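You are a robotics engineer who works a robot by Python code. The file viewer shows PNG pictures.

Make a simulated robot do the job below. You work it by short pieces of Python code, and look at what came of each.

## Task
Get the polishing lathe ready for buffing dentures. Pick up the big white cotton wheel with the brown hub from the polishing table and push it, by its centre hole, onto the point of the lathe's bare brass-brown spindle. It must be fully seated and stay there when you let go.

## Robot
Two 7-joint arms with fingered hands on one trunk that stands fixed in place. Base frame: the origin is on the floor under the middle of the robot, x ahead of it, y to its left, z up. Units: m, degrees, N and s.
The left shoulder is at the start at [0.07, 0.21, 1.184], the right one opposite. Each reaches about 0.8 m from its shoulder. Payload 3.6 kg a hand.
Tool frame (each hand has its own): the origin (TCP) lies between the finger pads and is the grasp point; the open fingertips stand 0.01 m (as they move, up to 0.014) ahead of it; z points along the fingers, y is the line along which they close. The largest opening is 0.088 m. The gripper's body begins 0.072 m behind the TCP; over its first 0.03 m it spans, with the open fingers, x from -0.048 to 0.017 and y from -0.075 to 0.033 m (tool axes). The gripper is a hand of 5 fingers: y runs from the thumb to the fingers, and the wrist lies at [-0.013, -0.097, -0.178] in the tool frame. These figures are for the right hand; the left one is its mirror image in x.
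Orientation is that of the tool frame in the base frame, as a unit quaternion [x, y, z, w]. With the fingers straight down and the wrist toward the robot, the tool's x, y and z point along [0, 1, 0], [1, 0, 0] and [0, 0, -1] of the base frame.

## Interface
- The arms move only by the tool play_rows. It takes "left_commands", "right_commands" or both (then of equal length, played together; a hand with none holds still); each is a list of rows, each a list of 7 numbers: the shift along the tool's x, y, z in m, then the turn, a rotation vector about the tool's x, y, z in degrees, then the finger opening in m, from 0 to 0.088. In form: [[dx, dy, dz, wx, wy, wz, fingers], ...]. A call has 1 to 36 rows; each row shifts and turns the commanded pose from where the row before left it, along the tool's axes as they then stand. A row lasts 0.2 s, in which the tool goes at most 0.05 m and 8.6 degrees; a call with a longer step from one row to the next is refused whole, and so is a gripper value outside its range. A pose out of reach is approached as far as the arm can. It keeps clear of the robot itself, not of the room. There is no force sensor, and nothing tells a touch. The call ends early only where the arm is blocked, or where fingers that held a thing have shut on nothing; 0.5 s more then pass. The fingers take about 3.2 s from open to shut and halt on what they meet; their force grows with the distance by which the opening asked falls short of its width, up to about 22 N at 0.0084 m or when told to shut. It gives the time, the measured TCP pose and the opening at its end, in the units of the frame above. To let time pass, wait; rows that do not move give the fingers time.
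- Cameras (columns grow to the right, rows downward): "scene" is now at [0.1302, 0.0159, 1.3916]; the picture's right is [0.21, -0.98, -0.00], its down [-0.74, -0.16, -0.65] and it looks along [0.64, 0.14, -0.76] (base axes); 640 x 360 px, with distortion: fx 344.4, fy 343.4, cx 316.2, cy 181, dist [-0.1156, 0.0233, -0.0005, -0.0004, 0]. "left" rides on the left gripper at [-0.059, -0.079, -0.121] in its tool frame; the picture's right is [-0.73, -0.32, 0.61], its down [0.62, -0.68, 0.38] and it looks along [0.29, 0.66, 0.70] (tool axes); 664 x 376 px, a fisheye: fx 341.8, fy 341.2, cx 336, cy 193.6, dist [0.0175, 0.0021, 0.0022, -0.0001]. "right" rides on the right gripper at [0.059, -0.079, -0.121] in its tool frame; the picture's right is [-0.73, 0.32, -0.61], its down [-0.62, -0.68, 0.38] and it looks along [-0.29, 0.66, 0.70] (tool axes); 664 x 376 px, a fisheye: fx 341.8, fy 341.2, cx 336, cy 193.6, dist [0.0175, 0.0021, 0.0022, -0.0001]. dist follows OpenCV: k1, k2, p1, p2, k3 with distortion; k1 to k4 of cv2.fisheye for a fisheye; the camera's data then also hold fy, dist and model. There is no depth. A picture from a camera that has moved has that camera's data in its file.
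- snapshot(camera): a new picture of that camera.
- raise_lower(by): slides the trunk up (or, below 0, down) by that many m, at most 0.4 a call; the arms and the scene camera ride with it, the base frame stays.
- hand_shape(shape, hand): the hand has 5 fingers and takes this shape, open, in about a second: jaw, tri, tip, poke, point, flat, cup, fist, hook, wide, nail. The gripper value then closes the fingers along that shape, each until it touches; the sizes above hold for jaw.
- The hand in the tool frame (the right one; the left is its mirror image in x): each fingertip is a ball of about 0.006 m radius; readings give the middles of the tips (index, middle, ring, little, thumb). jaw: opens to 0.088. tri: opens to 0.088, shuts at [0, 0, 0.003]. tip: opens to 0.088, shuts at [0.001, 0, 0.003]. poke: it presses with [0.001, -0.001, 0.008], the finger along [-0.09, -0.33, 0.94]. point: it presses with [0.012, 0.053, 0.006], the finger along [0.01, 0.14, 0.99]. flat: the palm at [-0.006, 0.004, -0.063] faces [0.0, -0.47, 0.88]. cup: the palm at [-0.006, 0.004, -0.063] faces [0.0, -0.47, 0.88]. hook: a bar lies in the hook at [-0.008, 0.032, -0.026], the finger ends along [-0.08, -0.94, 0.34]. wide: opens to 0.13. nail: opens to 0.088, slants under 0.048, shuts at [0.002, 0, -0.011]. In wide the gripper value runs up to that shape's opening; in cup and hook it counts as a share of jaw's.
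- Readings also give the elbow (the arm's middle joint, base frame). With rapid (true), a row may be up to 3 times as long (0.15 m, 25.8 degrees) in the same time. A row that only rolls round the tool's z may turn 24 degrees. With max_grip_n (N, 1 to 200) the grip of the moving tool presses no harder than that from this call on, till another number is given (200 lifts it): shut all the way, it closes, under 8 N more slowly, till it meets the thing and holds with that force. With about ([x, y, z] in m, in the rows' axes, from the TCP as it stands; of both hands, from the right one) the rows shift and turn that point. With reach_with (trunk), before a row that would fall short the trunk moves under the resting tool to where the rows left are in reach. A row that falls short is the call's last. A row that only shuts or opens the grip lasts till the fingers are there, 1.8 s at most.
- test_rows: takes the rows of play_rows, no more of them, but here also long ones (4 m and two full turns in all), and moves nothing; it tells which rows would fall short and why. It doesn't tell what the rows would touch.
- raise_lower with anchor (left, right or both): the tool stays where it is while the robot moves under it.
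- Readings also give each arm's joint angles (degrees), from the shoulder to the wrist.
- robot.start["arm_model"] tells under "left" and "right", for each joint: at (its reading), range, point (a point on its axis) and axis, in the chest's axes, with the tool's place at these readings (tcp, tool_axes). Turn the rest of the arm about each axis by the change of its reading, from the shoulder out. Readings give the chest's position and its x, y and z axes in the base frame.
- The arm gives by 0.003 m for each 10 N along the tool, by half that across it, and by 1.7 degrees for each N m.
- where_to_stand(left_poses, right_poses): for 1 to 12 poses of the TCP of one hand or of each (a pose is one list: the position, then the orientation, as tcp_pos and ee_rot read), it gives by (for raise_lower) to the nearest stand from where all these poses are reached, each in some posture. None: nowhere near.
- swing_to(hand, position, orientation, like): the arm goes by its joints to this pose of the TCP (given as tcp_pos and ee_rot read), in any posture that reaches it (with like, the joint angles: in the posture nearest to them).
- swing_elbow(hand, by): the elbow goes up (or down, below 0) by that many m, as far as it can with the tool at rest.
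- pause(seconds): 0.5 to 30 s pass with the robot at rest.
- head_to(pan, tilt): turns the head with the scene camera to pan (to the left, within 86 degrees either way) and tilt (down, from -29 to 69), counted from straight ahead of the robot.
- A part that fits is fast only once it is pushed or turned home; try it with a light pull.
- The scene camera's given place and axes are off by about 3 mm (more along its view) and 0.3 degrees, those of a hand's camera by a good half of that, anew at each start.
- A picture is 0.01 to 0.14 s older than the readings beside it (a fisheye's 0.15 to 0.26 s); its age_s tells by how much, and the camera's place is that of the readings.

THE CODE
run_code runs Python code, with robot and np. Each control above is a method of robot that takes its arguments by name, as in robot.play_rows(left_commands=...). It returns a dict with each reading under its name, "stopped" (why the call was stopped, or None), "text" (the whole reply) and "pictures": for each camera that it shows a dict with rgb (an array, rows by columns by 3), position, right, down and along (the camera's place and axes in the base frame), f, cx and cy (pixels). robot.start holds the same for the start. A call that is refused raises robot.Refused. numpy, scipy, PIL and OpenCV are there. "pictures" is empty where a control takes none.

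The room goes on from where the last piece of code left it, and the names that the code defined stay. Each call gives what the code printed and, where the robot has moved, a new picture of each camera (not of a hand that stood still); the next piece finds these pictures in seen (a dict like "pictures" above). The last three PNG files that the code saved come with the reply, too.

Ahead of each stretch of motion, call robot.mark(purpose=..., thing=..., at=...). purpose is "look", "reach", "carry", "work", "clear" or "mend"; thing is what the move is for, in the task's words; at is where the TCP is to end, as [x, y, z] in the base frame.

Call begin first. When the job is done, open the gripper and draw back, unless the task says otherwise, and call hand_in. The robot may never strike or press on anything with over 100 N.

Request:
begin()

```text
The code runs in /workdir/runs/start0.
time: 0.0
left_tcp_pos: [0.5395, 0.1855, 1.1513]
left_ee_rot: [0.708, 0.707, 0.0, -0.001]
left_finger_gap: 0.0876
left_shape: jaw
left_fingertips: [[-0.0046, 0.0482, 0.0016], [0.0089, 0.0504, 0.0028], [0.0229, 0.0501, -0.0006], [0.0353, 0.0475, -0.0159], [0.0002, -0.0498, 0.0007]]
left_joint angles: [113.2, 50.7, -91.8, 108.5, 77.5, -81.0, 59.0]
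left_elbow: [0.2686, 0.4282, 1.27]
right_tcp_pos: [0.5316, -0.2034, 1.1328]
right_ee_rot: [0.707, 0.707, -0.001, 0.0]
right_finger_gap: 0.0876
right_shape: jaw
right_fingertips: [[0.0049, 0.0494, 0.0021], [-0.0089, 0.05, 0.0032], [-0.0227, 0.0497, -0.0006], [-0.0351, 0.0481, -0.0153], [0.0003, -0.0496, 0.0011]]
right_joint angles: [108.9, 55.0, -89.2, 112.1, 74.9, -81.0, 58.3]
right_elbow: [0.2581, -0.4472, 1.2504]
trunk travel left (down, up): [-0.72, 0.22]
chest position: [0.0037, -0.0003, 1.1833]
chest axes: [[1.0, -0.0002, -0.0028], [0.0002, 1.0, 0.0001], [0.0028, -0.0001, 1.0]]
head pan, tilt: [11.9, 49.0]
at 0 s; pictures: scene, right, left
```

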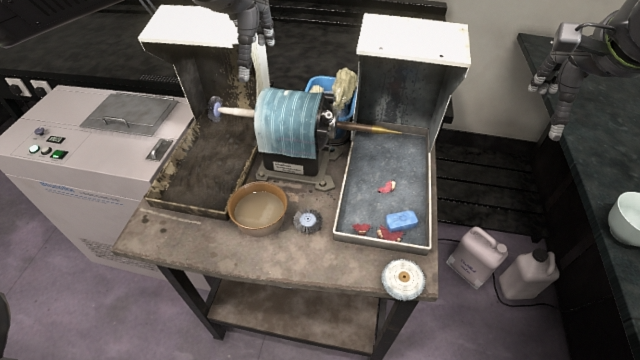

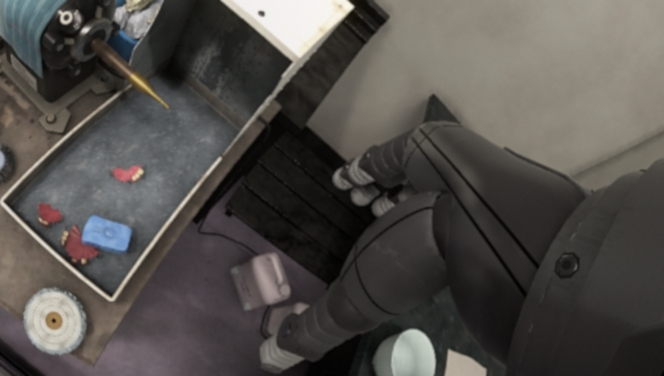

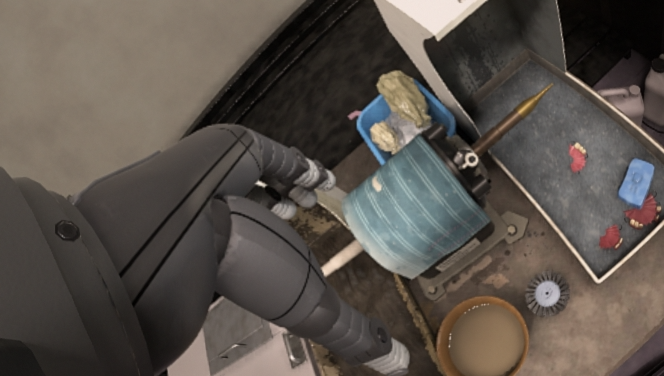

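```python
import cv2, json
from PIL import Image
S=robot.start
print(S.keys())
for k,p in S['pictures'].items():
    print(k,{a:(b if a!='rgb' else b.shape) for a,b in p.items()})
print(S['arm_model'])
P0=S['pictures']
def up(p,name,box=None,s=3):
    im=p['rgb'] if isinstance(p,dict) else p
    if box: im=im[box[1]:box[3],box[0]:box[2]]
    im=cv2.resize(np.ascontiguousarray(im),None,fx=s,fy=s,interpolation=cv2.INTER_CUBIC)
    Image.fromarray(im).save(name)
up(P0['scene'],'a.png',(200,0,520,330),4)
up(P0['right'],'b.png',(0,0,340,376),3)
up(P0['left'],'c.png',(330,0,664,376),3)
```

```text
dict_keys(['stopped', 'text', 'time', 'left_tcp_pos', 'left_ee_rot', 'left_finger_gap', 'left_shape', 'left_fingertips', 'left_joint angles', 'left_elbow', 'right_tcp_pos', 'right_ee_rot', 'right_finger_gap', 'right_shape', 'right_fingertips', 'right_joint angles', 'right_elbow', 'trunk travel left (down, up)', 'chest position', 'chest axes', 'head pan, tilt', 'pictures', 'arm_model'])
scene {'position': array([0.1302, 0.0159, 1.3916]), 'right': array([ 2.060e-01, -9.786e-01, -7.000e-04]), 'down': array([-0.7409, -0.1555, -0.6534]), 'along': array([ 0.6392,  0.1351, -0.757 ]), 'f': 344.4, 'cx': 316.2, 'cy': 181.0, 'fy': 343.4, 'dist': array([-0.1156,  0.0233, -0.0005, -0.0004,  0.    ]), 'model': 'radial', 'age_s': 0.022, 'rgb': (360, 640, 3)}
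right {'position': array([ 0.4517, -0.1458,  1.2534]), 'right': array([ 0.3243, -0.7253,  0.6072]), 'down': array([-0.682 , -0.6241, -0.3813]), 'along': array([ 0.6555, -0.2905, -0.6971]), 'f': 341.8, 'cx': 336.0, 'cy': 193.6, 'fy': 341.2, 'dist': array([ 0.0175,  0.0021,  0.0022, -0.0001]), 'model': 'fisheye', 'age_s': 0.229, 'rgb': (376, 664, 3)}
left {'position': array([0.4617, 0.127 , 1.2723]), 'right': array([-0.3229, -0.7261, -0.6071]), 'down': array([-0.6815,  0.6235, -0.3832]), 'along': array([ 0.6567,  0.29  , -0.6961]), 'f': 341.8, 'cx': 336.0, 'cy': 193.6, 'fy': 341.2, 'dist': array([ 0.0175,  0.0021,  0.0022, -0.0001]), 'model': 'fisheye', 'age_s': 0.238, 'rgb': (376, 664, 3)}
{'left': {'at': [113.17, 50.69, -91.83, 108.48, 77.49, -80.96, 58.95], 'range': [[-66.0, 170.0], [-23.0, 147.0], [-147.0, 147.0], [2.0, 144.0], [-164.0, 164.0], [-81.0, 81.0], [-172.0, 172.0]], 'point': [[0.0666, 0.1424, 0.0003], [0.0666, 0.2104, 0.0003], [0.1202, 0.2816, 0.0234], [0.2661, 0.4293, 0.0853], [0.3356, 0.366, 0.1119], [0.4348, 0.1985, 0.1482], [0.4681, 0.1985, 0.1044]], 'axis': [[0.0, -1.0, 0.0001], [-0.3961, 0.0001, 0.9182], [-0.5817, -0.7737, -0.2509], [0.3732, 0.0202, -0.9275], [-0.5011, 0.8458, -0.1832], [-0.6814, -0.5161, -0.5189], [-0.6055, -0.0006, 0.7958]], 'slides': [False, False, False, False, False, False, False], 'tcp': [0.5325, 0.186, -0.0292], 'tool_axes': [[-0.0007, 1.0, 0.0002], [1.0, 0.0007, 0.0047], [0.0047, 0.0002, -1.0]]}, 'right': {'at': [108.94, 54.97, -89.23, 112.13, 74.92, -80.96, 58.27], 'range': [[-66.0, 170.0], [-23.0, 147.0], [-147.0, 147.0], [2.0, 144.0], [-164.0, 164.0], [-81.0, 81.0], [-172.0, 172.0]], 'point': [[0.0666, -0.1423, 0.0003], [0.0666, -0.2102, 0.0004], [0.1165, -0.2856, 0.0176], [0.2554, -0.4447, 0.0662], [0.3259, -0.3822, 0.0919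], [0.4265, -0.2158, 0.1294], [0.4598, -0.2158, 0.0856]], 'axis': [[0.0, -1.0, 0.0001], [0.3273, -0.0001, -0.9449], [0.5425, -0.8188, 0.1879], [-0.3376, -0.0076, 0.9413], [0.5083, 0.8402, 0.1891], [0.6771, -0.5256, 0.5151], [0.6054, 0.0, -0.7959]], 'slides': [False, False, False, False, False, False, False], 'tcp': [0.5242, -0.2032, -0.048], 'tool_axes': [[-0.0003, 1.0, -0.0003], [1.0, 0.0003, 0.0045], [0.0045, -0.0002, -1.0]]}}
at 0 s; pictures: a.png, b.png, c.png
```

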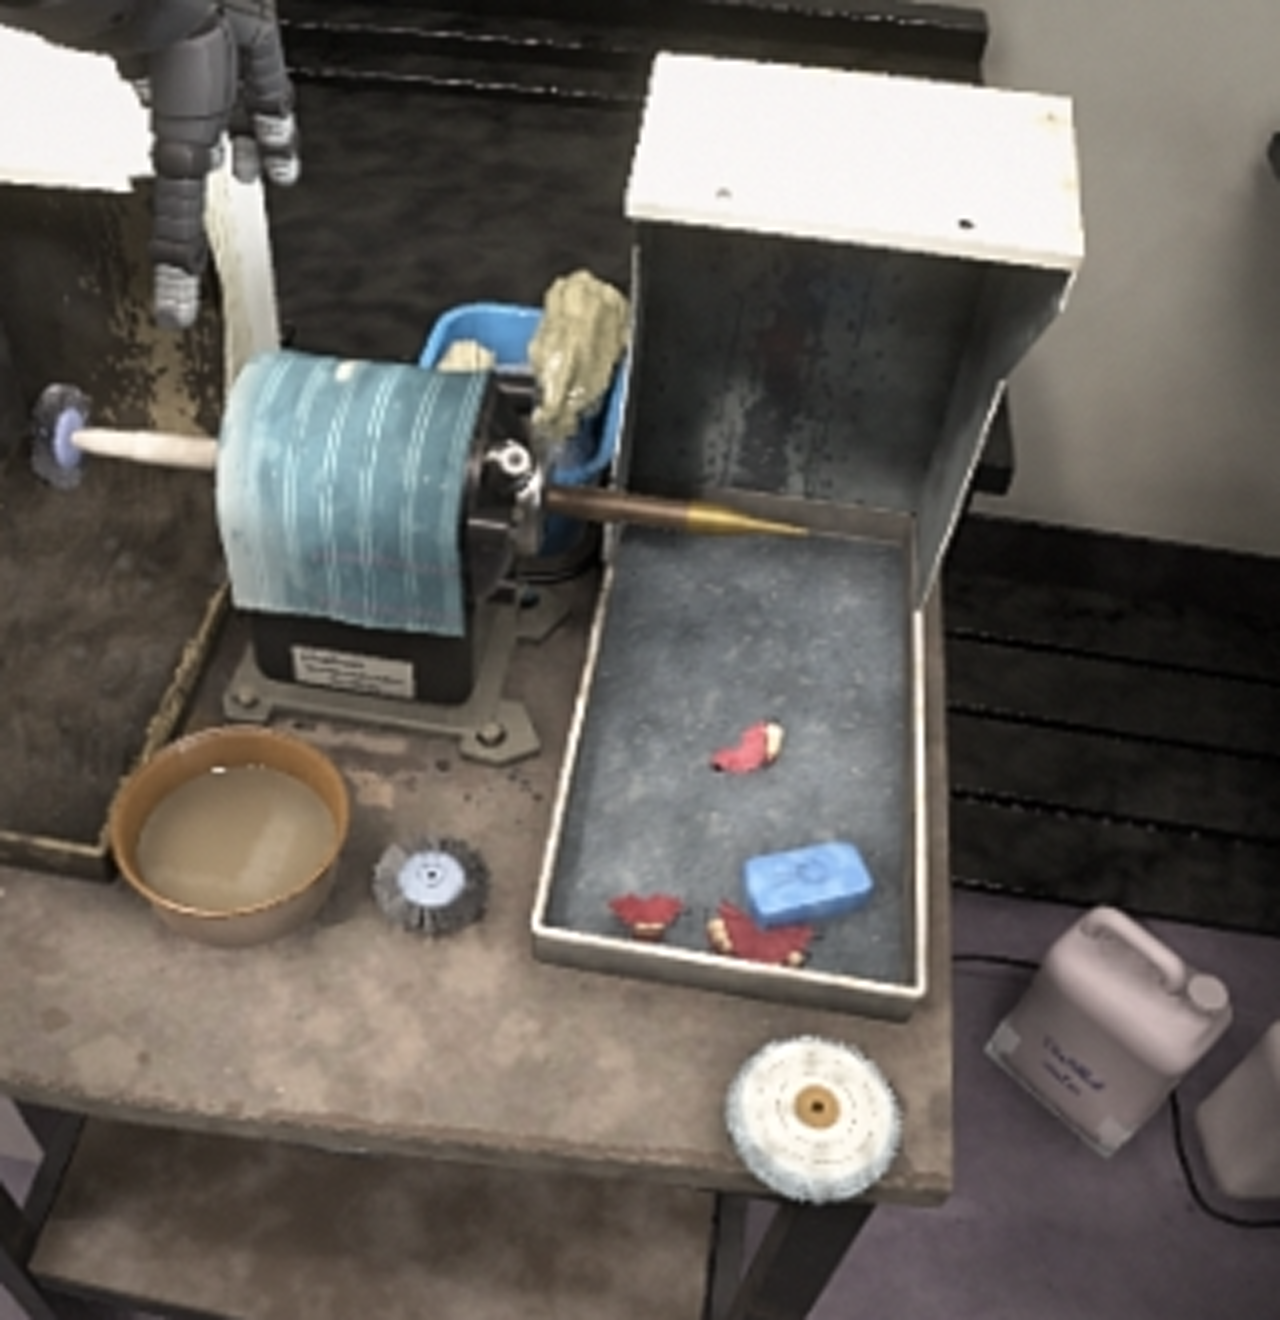

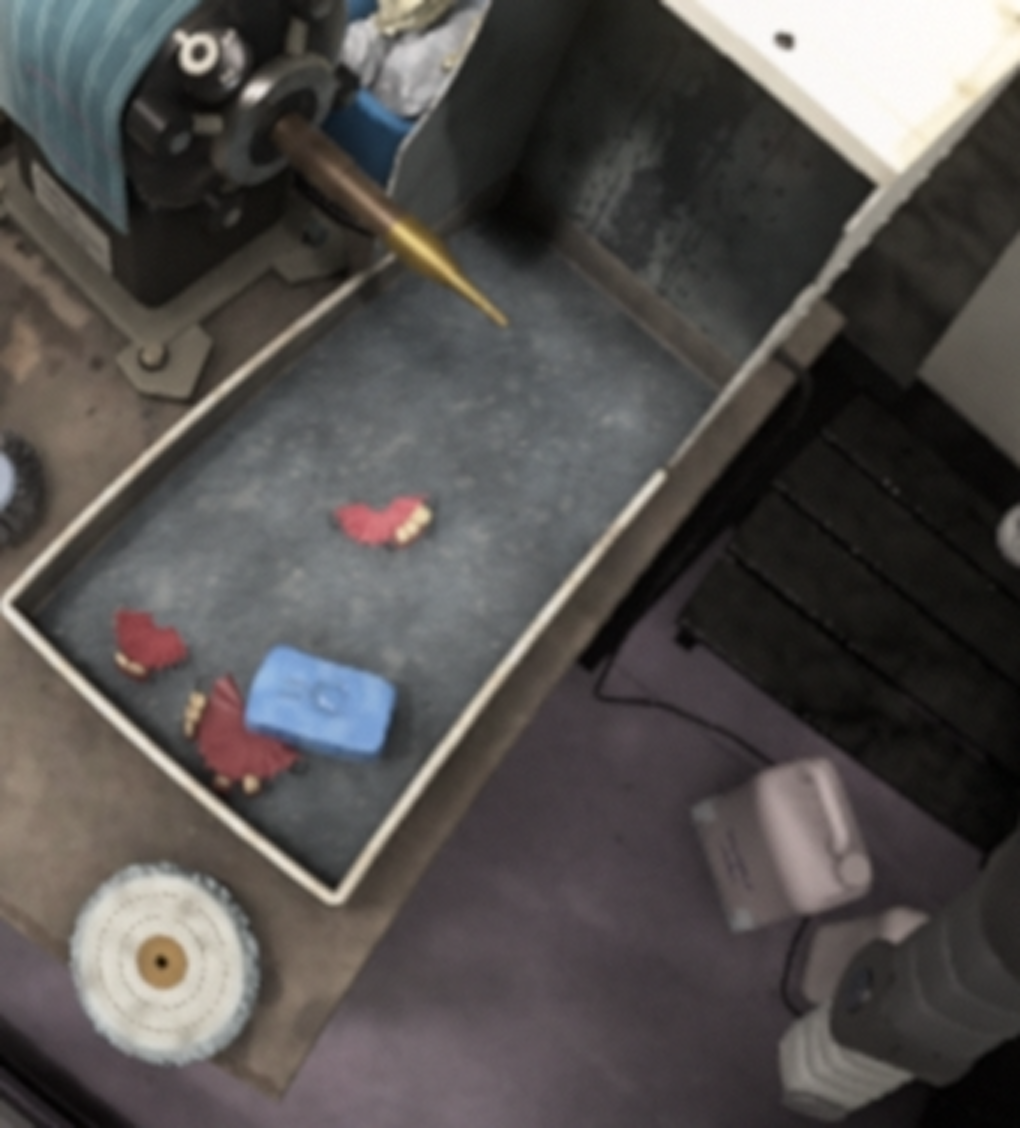

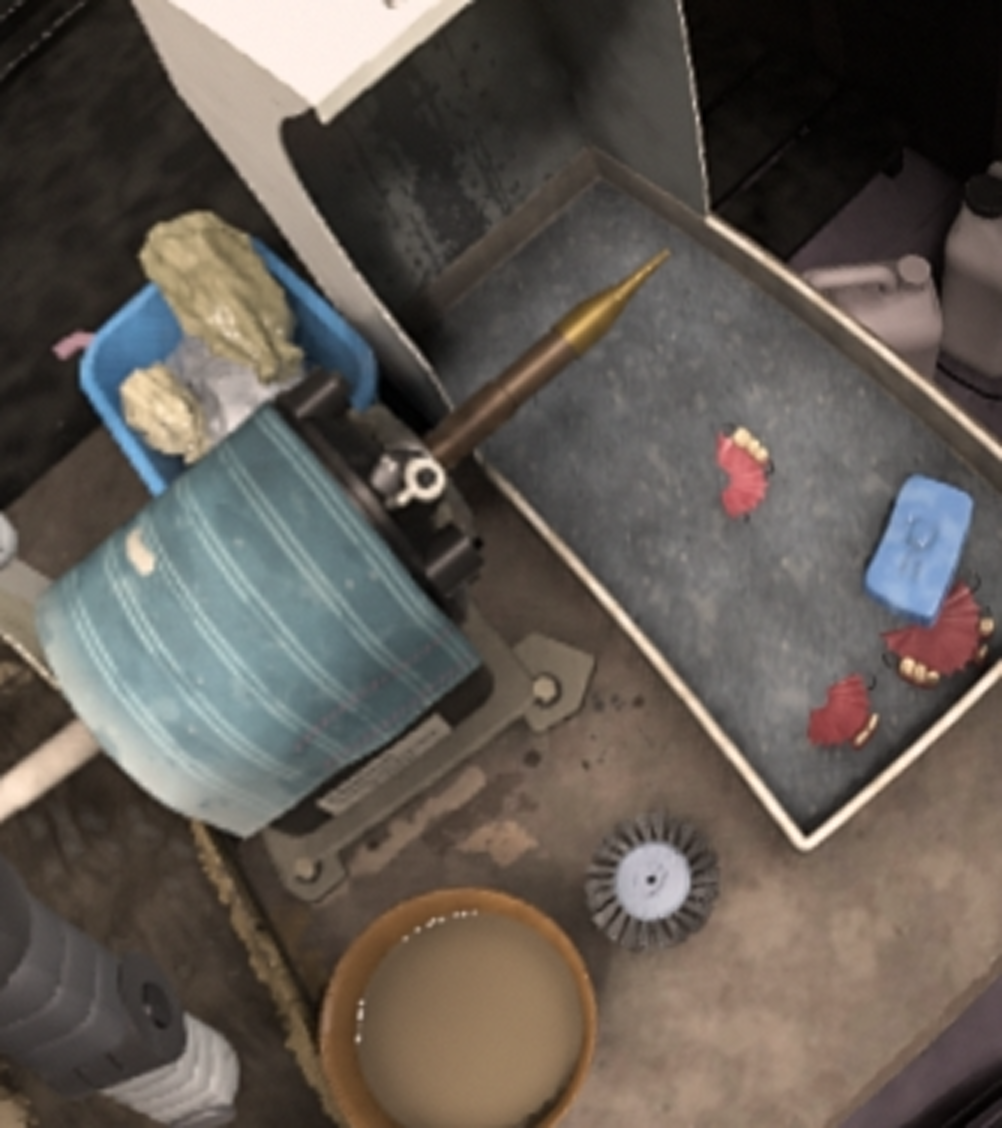

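```python
from scipy.spatial.transform import Rotation as Rot
from scipy.optimize import least_squares
np.set_printoptions(precision=4,suppress=True,linewidth=150)
def camR(p):
    M=np.array([p['right'],p['down'],p['along']],float).T
    u,s,v=np.linalg.svd(M); return u@v
def Kof(p): return np.array([[p['f'],0,p['cx']],[0,p['fy'],p['cy']],[0,0,1.]])
def ray(p,uv):
    a=np.array(uv,float).reshape(1,1,2)
    if p['model']=='fisheye': n=cv2.fisheye.undistortPoints(a,Kof(p),np.array(p['dist'],float))
    else: n=cv2.undistortPointsIter(a,Kof(p),np.array(p['dist'],float),None,None,(3,100,1e-9))
    d=camR(p)@np.r_[n.ravel(),1]; return np.array(p['position'],float),d/np.linalg.norm(d)
def proj(p,X):
    X=np.atleast_2d(X).astype(float); c=(X-p['position'])@camR(p)
    if p['model']=='fisheye':
        r=np.hypot(c[:,0],c[:,1]); t=np.arctan2(r,c[:,2]); k=p['dist']
        td=t*(1+k[0]*t**2+k[1]*t**4+k[2]*t**6+k[3]*t**8)
        return np.c_[p['f']*td*c[:,0]/r+p['cx'],p['fy']*td*c[:,1]/r+p['cy']]
    return cv2.projectPoints(c.reshape(-1,1,3),np.zeros(3),np.zeros(3),Kof(p),np.array(p['dist'],float))[0].reshape(-1,2)
def tri(obs):
    A=np.zeros((3,3));b=np.zeros(3)
    for p,uv in obs:
        o,d=ray(p,uv);M=np.eye(3)-np.outer(d,d);A+=M;b+=M@o
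    X=np.linalg.solve(A,b)
    return X,[np.round(proj(p,X)[0]-uv,1) for p,uv in obs]
def onz(p,uv,z):
    o,d=ray(p,uv); return o+d*(z-o[2])/d[2]
def cv_(X,Y,x0,y0,s): return np.array([x0+(X+.5)/s-.5,y0+(Y+.5)/s-.5])
sc=lambda X,Y:(P0['scene'],cv_(X,Y,200,0,4))
rc=lambda X,Y:(P0['right'],cv_(X,Y,0,0,3))
lc=lambda X,Y:(P0['left'],cv_(X,Y,330,0,3))
F={'tip':[sc(808,532),rc(507,324),lc(668,252)],
'brass':[sc(690,517),rc(400,236),lc(567,339)],
'root':[sc(548,501),rc(287,130),lc(432,455)],
'hole':[sc(817,1107),rc(161,962)],
'trayFL':[sc(537,928),rc(7,603),lc(805,846)],
'trayFR':[sc(920,994),rc(336,900)],
'trayR_hood':[sc(918,610),rc(665,472),lc(708,217)],
'brush':[sc(431,875),lc(651,880)],
'bolt':[sc(490,733),rc(152,355),lc(545,688)],
'hoodFR':[sc(1081,258),rc(893,172)],
'hoodFL':[sc(627,208),lc(318,108)],
'tableFR':[sc(950,1190),rc(284,1098)],
'oil':[sc(514,459),rc(199,53),lc(425,478)],
}
for k,v in F.items(): print(k,*tri(v))
up(P0['scene'],'a.png',(370,245,450,315),12)
up(P0['right'],'b.png',(10,275,110,375),10)
```

```text
tip [ 0.6949 -0.0461  0.9213] [array([-0.1, -0.3]), array([ 0.9, -0.4]), array([0.7, 1.1])]
brass [0.6946 0.0142 0.9206] [array([ 0.5, -0.3]), array([ 1.2, -1.4]), array([0.9, 2.5])]
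root [0.6964 0.0892 0.918 ] [array([ 0.8, -0.8]), array([ 0.8, -0.3]), array([0.3, 2.8])]
hole [ 0.4346 -0.0854  0.7992] [array([-0.4, -0.3]), array([0.3, 0.8])]
trayFL [0.5003 0.058  0.8085] [array([ 0.1, -0.4]), array([0.2, 0.6]), array([-0.2,  0.7])]
trayFR [ 0.4994 -0.1302  0.8086] [array([-0.5, -0.4]), array([0.4, 0.9])]
trayR_hood [ 0.7643 -0.1298  0.8163] [array([ 0.3, -0.5]), array([ 0.4, -0.1]), array([0.4, 1.3])]
brush [0.5335 0.1193 0.7883] [array([ 0.5, -0.1]), array([-0.4,  0.7])]
bolt [0.6351 0.1077 0.793 ] [array([ 0.5, -0.7]), array([ 1. , -0.2]), array([0.3, 2.2])]
hoodFR [ 0.6819 -0.1302  1.0994] [array([0. , 0.3]), array([ 0.3, -0.6])]
hoodFL [0.6891 0.0612 1.0947] [array([ 0.6, -0.9]), array([0.5, 2.2])]
tableFR [ 0.4181 -0.1554  0.7704] [array([-0.4, -0.2]), array([0.4, 0.6])]
oil [0.6539 0.1018 0.9753] [array([ 0.5, -0.2]), array([ 0.8, -0.8]), array([0.3, 2. ])]
at 0 s; pictures: a.png, b.png
```

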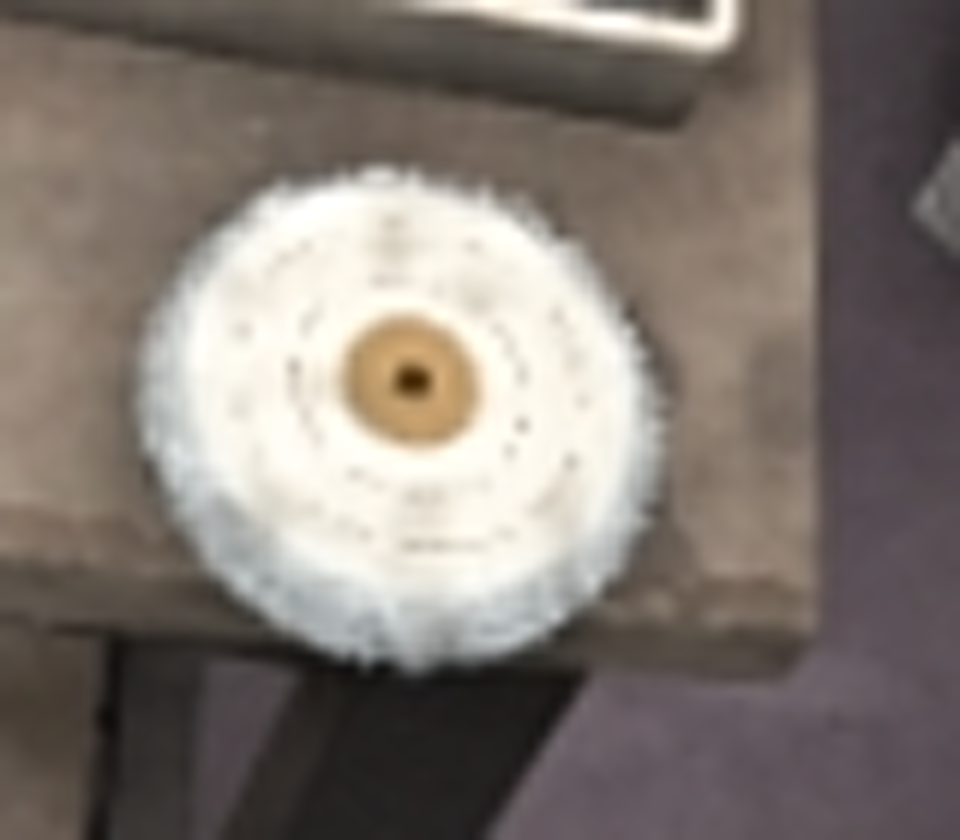

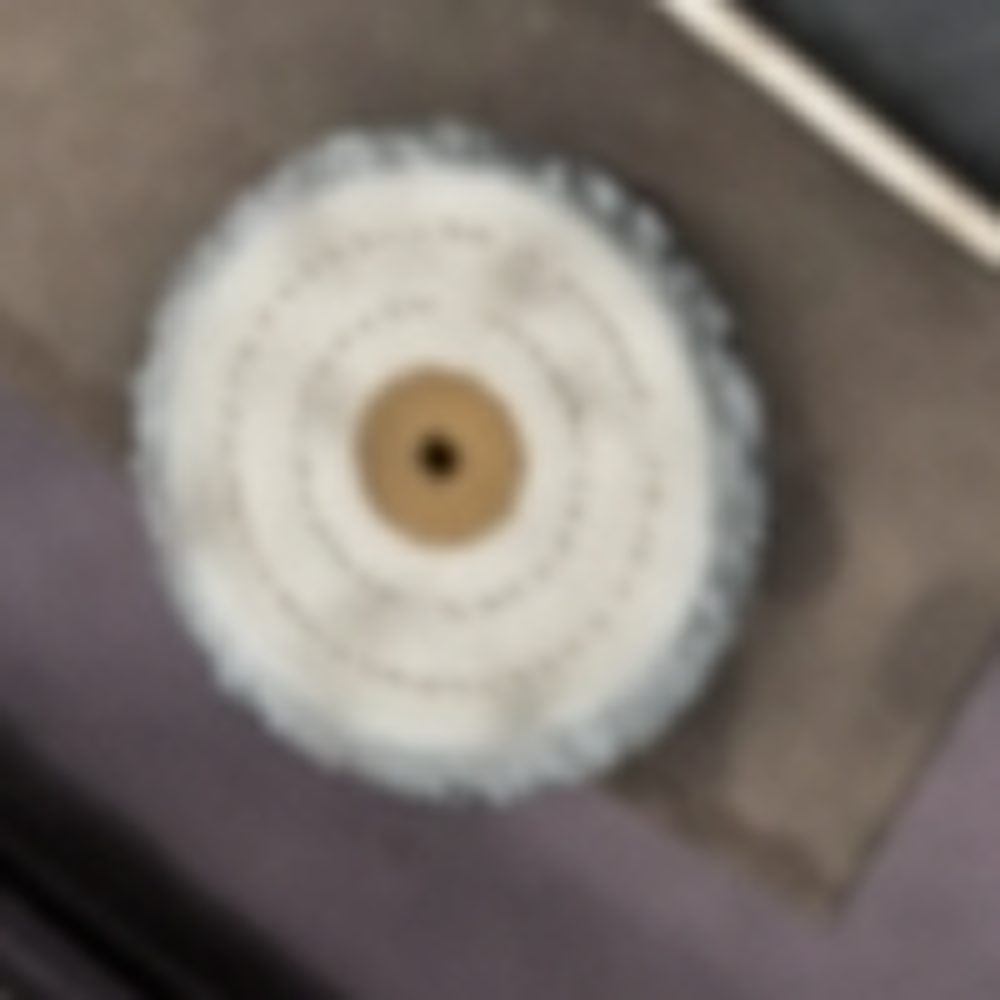

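```python
def rect(p,O,U,V,w,h,res=0.0002):
    a,b=np.meshgrid((np.arange(w)-w/2)*res,(np.arange(h)-h/2)*res)
    X=np.array(O)+a.reshape(-1,1)*np.array(U)+b.reshape(-1,1)*np.array(V)
    uv=proj(p,X).astype(np.float32).reshape(h,w,2)
    return cv2.remap(p['rgb'],uv[...,0],uv[...,1],cv2.INTER_CUBIC)
def grid(im,step=50):
    im=im.copy();h,w=im.shape[:2]
    for x in range(w//2%step,w,step):
        for y in range(h//2%step,h,step): cv2.circle(im,(x,y),2,(255,0,0) if (x,y)!=(w//2,h//2) else (0,255,0),-1)
    return im
H,e=tri([(P0['scene'],cv_(412,380,370,245,12)),(P0['right'],cv_(438,457,10,275,10))]);print(H,e)
ims=[grid(rect(P0[c],H,[0,-1,0],[-1,0,0],800,800)) for c in('scene','right')]
Image.fromarray(np.hstack(ims)).save('a.png')
# table height by correlation
for O,cs in [([0.47,0.1],('scene','left')),([0.47,-0.01],('scene','right')),([0.59,0.12],('scene','left')),([0.59,0.11],('scene','right')),([0.68,-0.03],('scene','right'))]:
    out=[]
    for z in np.arange(0.76,0.795,0.001):
        g=[cv2.cvtColor(rect(P0[c],[*O,z],[0,-1,0],[-1,0,0],60,40,0.001),cv2.COLOR_RGB2GRAY).astype(float) for c in cs]
        g=[cv2.GaussianBlur(x,(0,0),1.5)-cv2.GaussianBlur(x,(0,0),8) for x in g]
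        out.append((np.corrcoef(g[0].ravel(),g[1].ravel())[0,1],z))
    print(O,cs,max(out))
print(tri([(P0['scene'],cv_(818,625,370,245,12)),(P0['right'],cv_(835,918,10,275,10))]))
ims=[grid(rect(P0[c],[0.695,-0.0,0.921],[0,-1,0],np.cross(ray(P0[c],proj(P0[c],[0.695,0,0.921])[0])[1],[0,-1,0])/np.linalg.norm(np.cross(ray(P0[c],proj(P0[c],[0.695,0,0.921])[0])[1],[0,-1,0])),1200,300,0.0001),100) for c in('scene','right','left')]
Image.fromarray(np.vstack(ims)).save('b.png')
```

```text
[ 0.4348 -0.0853  0.7996] [array([-0.4, -0.3]), array([0.3, 0.7])]
[0.47, 0.1] ('scene', 'left') (np.float64(0.8393948520172905), np.float64(0.775))
[0.47, -0.01] ('scene', 'right') (np.float64(0.9240210465964485), np.float64(0.779))
[0.59, 0.12] ('scene', 'left') (np.float64(0.6760395033809479), np.float64(0.774))
[0.59, 0.11] ('scene', 'right') (np.float64(0.8982958284327289), np.float64(0.779))
[0.68, -0.03] ('scene', 'right') (np.float64(0.8714255000990742), np.float64(0.795))
(array([ 0.4167, -0.1546,  0.7763]), [array([-0.5, -0.3]), array([0.5, 0.8])])
at 0 s; pictures: a.png, b.png
```

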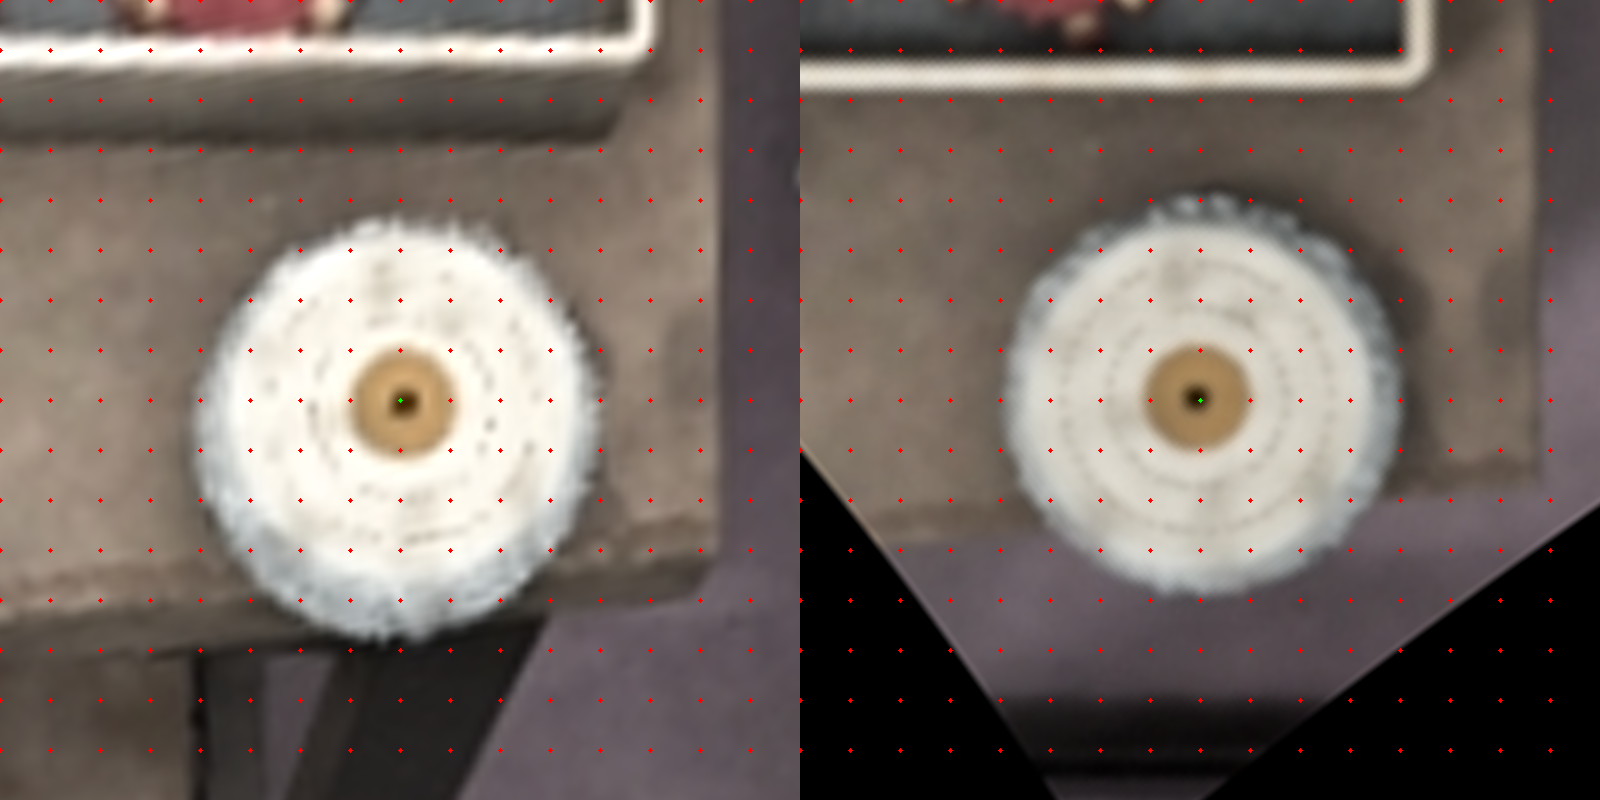

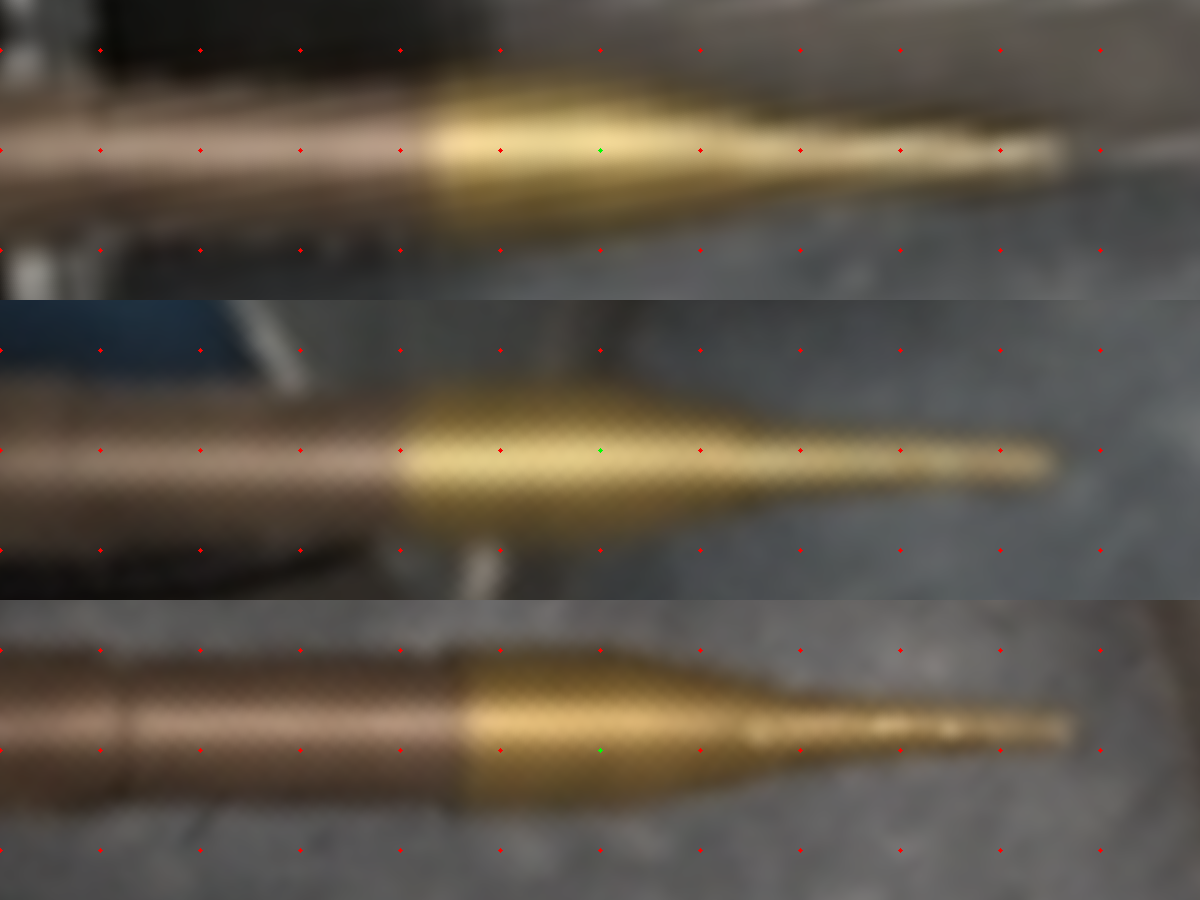

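```python
def Rg(yaw):
    c,s=np.cos(np.radians(yaw)),np.sin(np.radians(yaw))
    return np.array([[-s,c,0],[c,s,0],[0,0,-1.]]).T
def Ri(roll,ax=np.array([0,1.,0])):
    c,s=np.cos(np.radians(roll)),np.sin(np.radians(roll))
    z=ax/np.linalg.norm(ax);y=np.array([c,0,-s]);y-=z*(y@z);y/=np.linalg.norm(y)
    return np.array([np.cross(y,z),y,z]).T
q=lambda R:Rot.from_matrix(R).as_quat().tolist()
for roll in (0,20,30,45):
    try: print(roll,robot.where_to_stand(right_poses=[[0.435,-0.085,0.79]+q(Rg(85)),[0.695,-0.09,0.921]+q(Ri(roll)),[0.695,-0.02,0.921]+q(Ri(roll))])['text'])
    except Exception as e: print(e)
AM=S['arm_model']['right']
def fk(j,AM=AM):
    R=np.eye(3);t=np.zeros(3);pts=[]
    for i in range(7):
        a=np.array(AM['axis'][i]);a=a/np.linalg.norm(a);p=np.array(AM['point'][i])
        pts.append(R@p+t)
        r=Rot.from_rotvec(a*np.radians(j[i]-AM['at'][i])).as_matrix()
        t=R@(p-r@p)+t;R=R@r
    return R@np.array(AM['tcp'])+t,R@np.array(AM['tool_axes']).T,np.array(pts)
def ik(p,R,j0,dz=0):
    c=np.array(S['chest position'])+[0,0,dz]
    def f(j):
        a,b,_=fk(j);return np.r_[(a+c-p)*1000,Rot.from_matrix(b@R.T).as_rotvec()*300,(j-j0)*0.01]
    rg=np.array(AM['range']);r=least_squares(f,np.clip(j0,rg[:,0]+.1,rg[:,1]-.1),bounds=(rg[:,0],rg[:,1]))
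    return r.x,np.linalg.norm(r.fun[:6]),fk(r.x)[2][3]+c
j0=np.array(AM['at'])
for dz in (0,-0.06,-0.12):
    j,e,el=ik(np.array([0.435,-0.085,0.79]),Rg(85),j0,dz);print(dz,'grasp',j.round(),round(e,2),el)
    for roll in (0,30,45):
        j2,e,el=ik(np.array([0.695,-0.04,0.921]),Ri(roll),j,dz);print('   ',roll,j2.round(),round(e,2),el)
def ony(p,uv,y):
    o,d=ray(p,uv); return o+d*(y-o[1])/d[1]
for XY in [(708,217),(700,150),(690,70),(680,5)]: print(ony(*lc(*XY),-0.130))
for XY in [(445,400),(400,330),(330,235),(283,140),(285,120)]: print(ony(*lc(*XY),0.06))
```

```text
0 by: -0.3
20 by: -0.2
30 by: -0.2
45 by: -0.2
0 grasp [ 63.  45. -95. 100.  89. -39. -39.] 0.01 [ 0.2819 -0.4057  1.0736]
    0 [ 53.   9. -42.  27. 146. -47. -24.] 0.02 [ 0.3268 -0.242   1.0157]
    30 [ 59.  19. -65.  41. 139. -36.  26.] 0.0 [ 0.3321 -0.2864  1.0397]
    45 [ 64.  19. -73.  39. 136. -42.  46.] 0.0 [ 0.3437 -0.2827  1.061 ]
-0.06 grasp [ 69.  48. -93. 107.  91. -44. -33.] 0.01 [ 0.2826 -0.4185  1.0421]
    0 [ 52.  18. -47.  48. 143. -35.  -9.] 0.0 [ 0.3176 -0.2865  0.9561]
    30 [ 65.  26. -73.  54. 139. -31.  38.] 0.0 [ 0.3357 -0.3201  1.0117]
    45 [ 71.  25. -80.  51. 136. -38.  57.] 0.0 [ 0.3466 -0.3143  1.0348]
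-0.12 grasp [ 75.  50. -89. 112.  94. -50. -29.] 0.0 [ 0.2822 -0.4267  1.0061]
    0 [ 56.  24. -52.  59. 140. -29.   3.] 0.0 [ 0.322  -0.3143  0.9191]
    30 [ 73.  30. -79.  61. 138. -29.  48.] 0.0 [ 0.3402 -0.3393  0.9892]
    45 [ 78.  28. -84.  57. 135. -38.  65.] 0.0 [ 0.349  -0.3305  1.0099]
[ 0.7648 -0.13    0.8189]
[ 0.761  -0.13    0.8729]
[ 0.7556 -0.13    0.9294]
[ 0.7518 -0.13    0.9695]
[0.7467 0.06   0.8762]
[0.7548 0.06   0.9259]
[0.7731 0.06   0.9783]
[0.7499 0.06   1.0492]
[0.7312 0.06   1.0693]
at 0 s; pictures: scene
```

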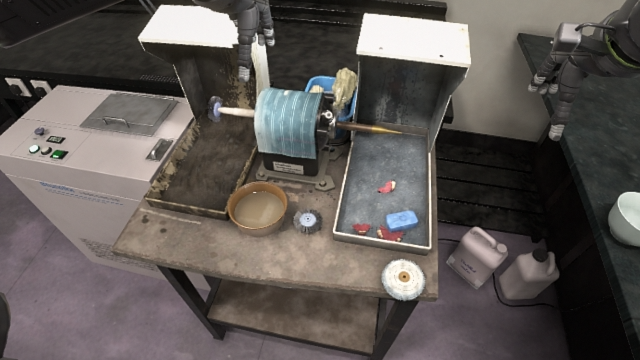

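```python
from scipy.spatial.transform import Slerp
last=S; LOG=[('start',S,P0)]
def pose(r,h='right'): return np.array(r[h+'_tcp_pos'],float),Rot.from_quat(r[h+'_ee_rot']).as_matrix()
cmd=[np.array(S['right_tcp_pos'],float),pose(S)[1]]
def rows_from(p,R,poses,g):
    out=[]
    for i,(p2,R2) in enumerate(poses):
        out.append([*map(float,R.T@(p2-p)),*map(float,Rot.from_matrix(R.T@R2).as_rotvec(degrees=True)),float(g[i] if hasattr(g,'__len__') else g)]);p,R=p2,R2
    return out
def ease(n):
    t=np.arange(1,n+1)/n; return 0.4*t+0.6*(3*t**2-2*t**3)
def bez(pts,t):
    pts=[np.array(x,float) for x in pts]
    while len(pts)>1: pts=[a*(1-t)+b*t for a,b in zip(pts[:-1],pts[1:])]
    return pts[0]
def path(pts,R0,R1,n,r0=0,r1=1):
    sl=Slerp([0,1],Rot.from_matrix([R0,R1]))
    return [(bez(pts,t),sl(np.clip((t-r0)/(r1-r0),0,1)).as_matrix()) for t in ease(n)]
robot.mark(purpose='reach',thing='big white cotton wheel',at=[0.431,-0.085,0.845])
last=robot.raise_lower(by=-0.12);print(last['text'])
P1={c:robot.snapshot(camera=c)['pictures'][c] for c in('scene','right','left')};LOG.append(('low',last,P1))
p,R=pose(last)
T=np.array([0.431,-0.085,0.845])
ps=path([p,T+[0.01,-0.01,0.09],T],R,Rg(85),15)
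rows=rows_from(p,R,ps,0.088)
print(np.abs(rows).max(0));print(robot.test_rows(right_commands=rows)['text'])
```

```text
time: 2.1
left_tcp_pos: [0.5391, 0.187, 1.0327]
left_ee_rot: [0.707, 0.707, 0.0, -0.001]
left_finger_gap: 0.0876
left_shape: jaw
left_fingertips: [[-0.0046, 0.0482, 0.0016], [0.0089, 0.0504, 0.0028], [0.0229, 0.0501, -0.0006], [0.0353, 0.0475, -0.0159], [0.0002, -0.0498, 0.0007]]
left_joint angles: [113.6, 50.7, -92.0, 108.2, 77.9, -81.0, 58.7]
left_elbow: [0.2705, 0.4267, 1.1475]
right_tcp_pos: [0.531, -0.203, 1.0134]
right_ee_rot: [0.707, 0.707, -0.001, 0.0]
right_finger_gap: 0.0876
right_shape: jaw
right_fingertips: [[0.0049, 0.0494, 0.0021], [-0.0089, 0.05, 0.0032], [-0.0227, 0.0497, -0.0006], [-0.0351, 0.0481, -0.0153], [0.0003, -0.0496, 0.0011]]
right_joint angles: [108.9, 54.9, -88.8, 111.9, 75.1, -81.3, 58.1]
right_elbow: [0.2593, -0.4436, 1.1282]
trunk travel left (down, up): [-0.6, 0.34]
chest position: [0.0035, -0.0006, 1.0623]
chest axes: [[1.0, 0.0, -0.0028], [0.0, 1.0, 0.0001], [0.0028, -0.0001, 1.0]]
head pan, tilt: [11.9, 49.0]
[0.0157 0.0082 0.0146 0.0109 0.0005 7.3591 0.088 ]
every row is in reach
right fingertips at the last pose, as now bent (base frame): [[0.429, -0.036, 0.843], [0.443, -0.036, 0.842], [0.457, -0.037, 0.845], [0.47, -0.04, 0.861], [0.425, -0.135, 0.844]]
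at 2 s; pictures: scene, right, left
```

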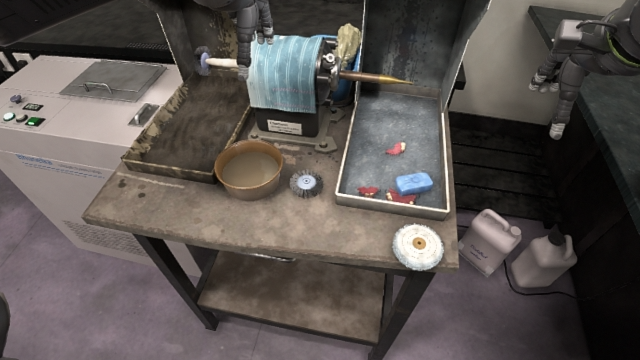

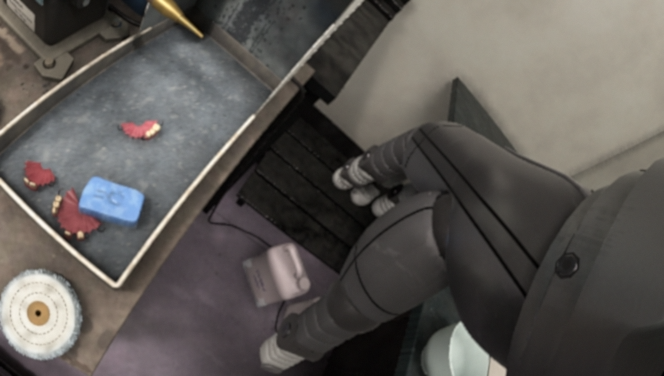

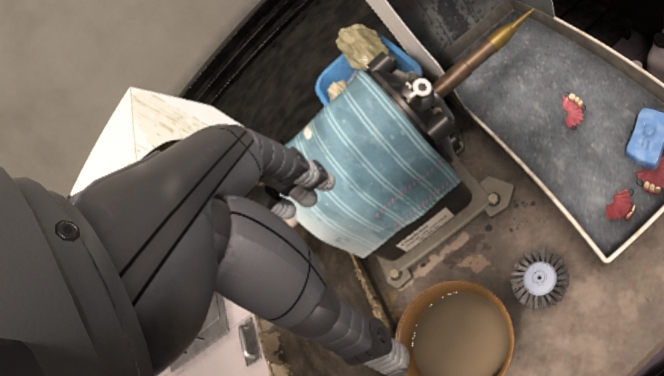

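```python
def snap(name,cams=('scene','right','left')):
    P={c:robot.snapshot(camera=c)['pictures'][c] for c in cams};LOG.append((name,last,P));return P
def brief(r,h='right'):
    print('stopped',r['stopped'],'t',r['time'])
    for k in ('_tcp_pos','_ee_rot','_finger_gap','_fingertips','_joint angles','_elbow'):
        if h+k in r: print(h+k,r[h+k])
    print('chest',r.get('chest position'))
last=robot.play_rows(right_commands=rows);brief(last);cmd=list(ps[-1])
P2=snap('pre')
for c in P2: print(c,proj(P2[c],H))
up(P2['right'],'a.png',(130,130,480,376),4)
```

```text
stopped None t 6.4
right_tcp_pos [0.4293, -0.0862, 0.845]
right_ee_rot [0.045, 0.999, 0.0, -0.001]
right_finger_gap 0.0876
right_fingertips [[0.0049, 0.0494, 0.0021], [-0.0089, 0.05, 0.0032], [-0.0227, 0.0497, -0.0006], [-0.0351, 0.0481, -0.0153], [0.0003, -0.0496, 0.0011]]
right_joint angles [88.6, 51.9, -95.9, 116.5, 101.7, -49.9, -26.4]
right_elbow [0.2804, -0.4338, 1.0541]
chest [0.0042, -0.0006, 1.0642]
scene [[418.5018 242.754 ]]
right [[285.7395 279.4061]]
left [[742.6202 214.4513]]
at 6 s; pictures: scene, right, a.png
```

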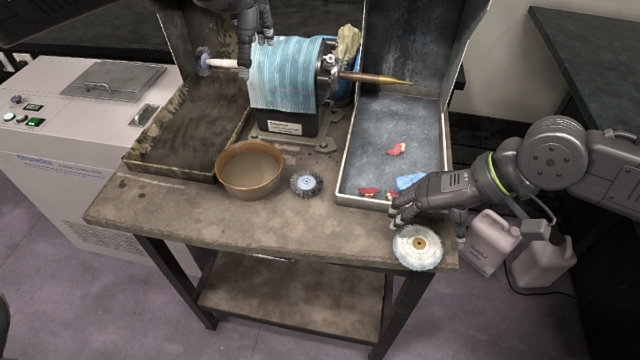

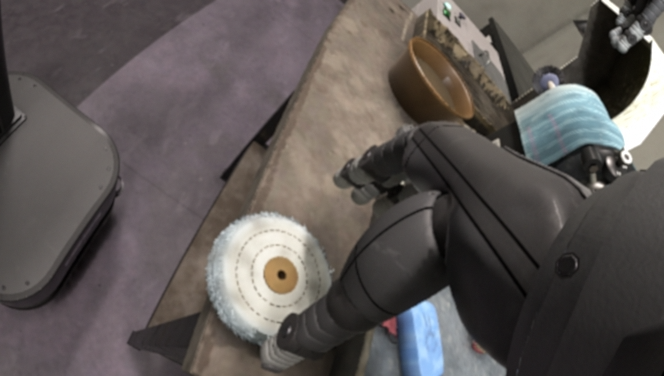

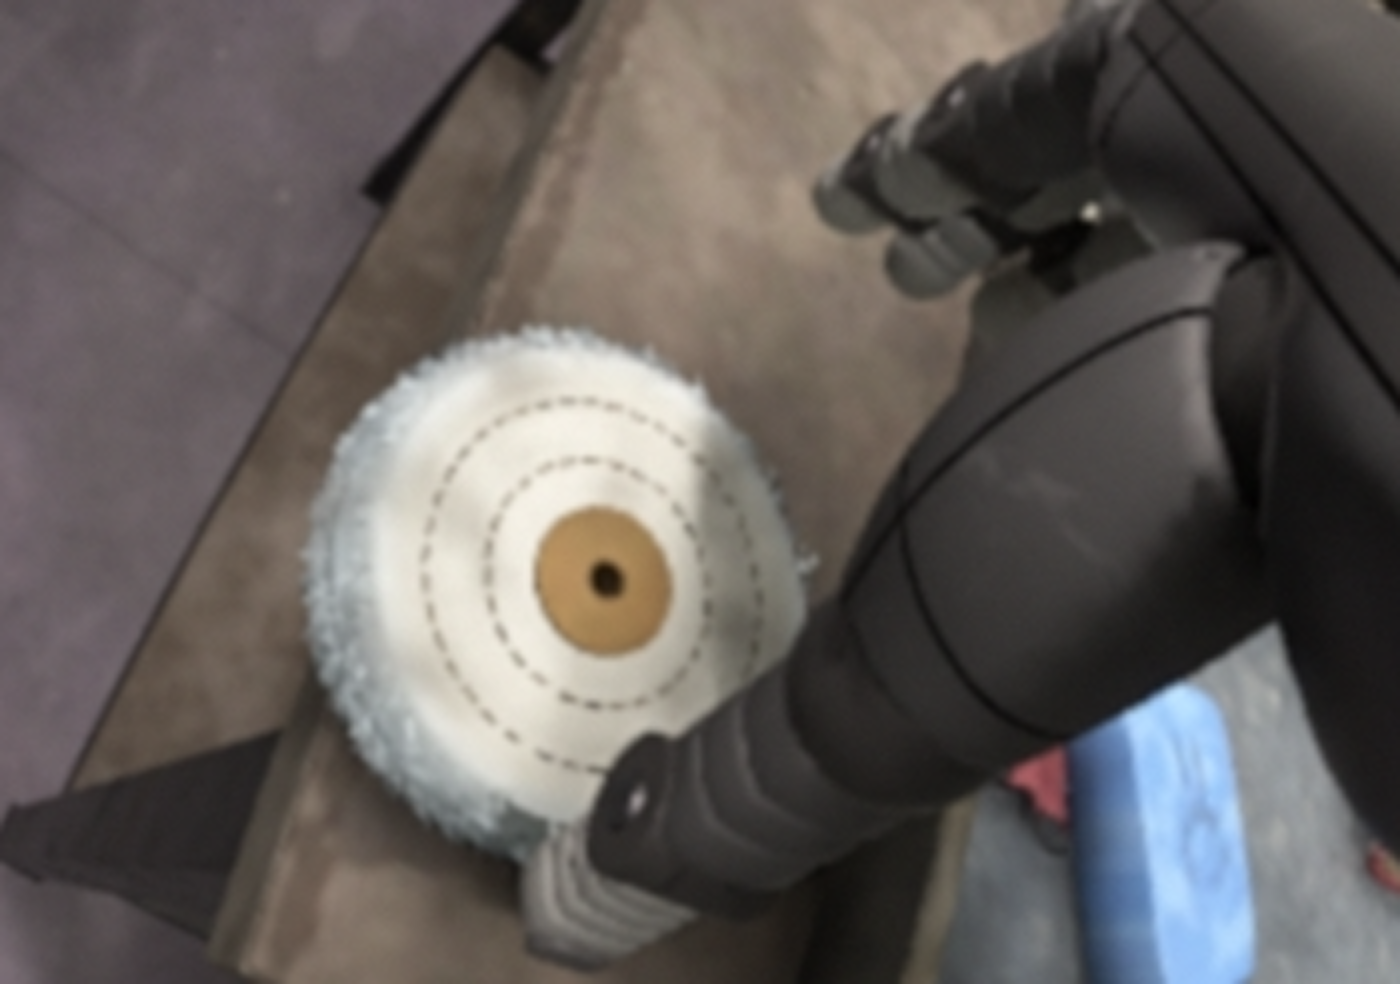

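```python
from scipy.ndimage import map_coordinates
def basis(n):
    n=np.array(n,float);n/=np.linalg.norm(n);u=np.cross(n,[1,0,0.]) if abs(n[0])<.8 else np.cross(n,[0,1.,0]);u/=np.linalg.norm(u);return u,np.cross(n,u),n
def hub_edge(p,uv0,half=25,s=8):
    x0,y0=int(uv0[0])-half,int(uv0[1])-half
    xs,ys=np.meshgrid(x0+np.arange(2*half*s)/s,y0+np.arange(2*half*s)/s)
    im=cv2.remap(p['rgb'].astype(np.float32),xs.astype(np.float32),ys.astype(np.float32),cv2.INTER_CUBIC)
    sat=cv2.GaussianBlur(im[...,0]-im[...,2],(0,0),3)
    c=sat[(half-5)*s:(half+5)*s,(half-5)*s:(half+5)*s];hi=np.percentile(c,90)
    m=(sat>(hi+14)/2).astype(np.uint8)
    cs,_=cv2.findContours(m,cv2.RETR_EXTERNAL,cv2.CHAIN_APPROX_NONE)
    cc=max(cs,key=lambda c:cv2.pointPolygonTest(c,(half*s,half*s),True))
    return cc[:,0,:]/s+[x0,y0]
def onplane(p,uvs,O,n):
    out=[]
    for uv in uvs:
        o,d=ray(p,uv);out.append(o+d*((O-o)@n)/(d@n))
    return np.array(out)
def circfit(X,n):
    u,v,n=basis(n);a=X@u;b=X@v
    s=np.linalg.lstsq(np.c_[2*a,2*b,np.ones(len(a))],a*a+b*b,rcond=None)[0]
    r=np.sqrt(s[2]+s[0]**2+s[1]**2);return s[0]*u+s[1]*v+n*(X@n).mean(),r,np.std(np.hypot(a-s[0],b-s[1]))
obs=[]
for nm,p,uv in [('s0',P0['scene'],None),('s1',P1['scene'],None),('s2',P2['scene'],None),('r0',P0['right'],None),('r1',P1['right'],(38,313)),('r2',P2['right'],(281,275))]:
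    if uv is None: uv=proj(p,H)[0]
    e=hub_edge(p,uv)[::5];c,r,sd=circfit(onplane(p,e,H,np.array([0,0,1.])),[0,0,1]);print(nm,c,round(r,5),round(sd,5));obs.append((p,proj(p,c)[0]))
hubobs=obs
print(tri(obs));print(tri(obs[3:]))
H2=tri(obs[3:])[0]
for nm,r,P in LOG:
    p,R=pose(r);print(nm,R.T@(P['right']['position']-p),Rot.from_matrix(R.T@camR(P['right'])).as_rotvec(degrees=True),P['scene']['position'],P['scene']['along'],P['left']['position'],P['left']['along'])
ims=[grid(rect(p,H2,[0,-1,0],[-1,0,0],600,600)) for p in(P1['scene'],P1['right'],P2['right'])]
Image.fromarray(np.hstack(ims)).save('a.png')
```

```text
s0 [ 0.4342 -0.086   0.7996] 0.01057 0.00018
s1 [ 0.4343 -0.0858  0.7996] 0.01053 0.00016
s2 [ 0.434  -0.0858  0.7996] 0.01061 0.00012
r0 [ 0.4354 -0.0848  0.7996] 0.01021 0.00011
r1 [ 0.4364 -0.0847  0.7996] 0.01048 0.00011
r2 [ 0.4309 -0.0842  0.7996] 0.01087 0.00011
(array([ 0.4344, -0.0852,  0.7989]), [array([-0.5, -0. ]), array([-0.5,  0.1]), array([-0.5, -0.1]), array([-0.1,  0.9]), array([-0.8,  2.2]), array([3.9, 4.5])])
(array([ 0.435 , -0.0827,  0.792 ]), [array([-0.8, -0.5]), array([-1.2,  0.4]), array([0.4, 3.5])])
start [ 0.0574 -0.0801 -0.1206] [-39.2927  45.5833 136.1095] [0.1302 0.0159 1.3916] [ 0.6392  0.1351 -0.757 ] [0.4617 0.127  1.2723] [ 0.6567  0.29   -0.6961]
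low [ 0.0574 -0.0789 -0.1221] [-39.2207  45.6604 136.0984] [0.1298 0.0159 1.2706] [ 0.6392  0.1352 -0.7571] [0.4606 0.1273 1.1536] [ 0.6567  0.2919 -0.6953]
pre [ 0.0586 -0.0795 -0.1213] [-39.2869  45.4682 136.0762] [0.1298 0.0161 1.2717] [ 0.6392  0.1351 -0.7571] [0.4601 0.1281 1.1515] [ 0.6564  0.2893 -0.6967]
at 6 s; pictures: a.png
```

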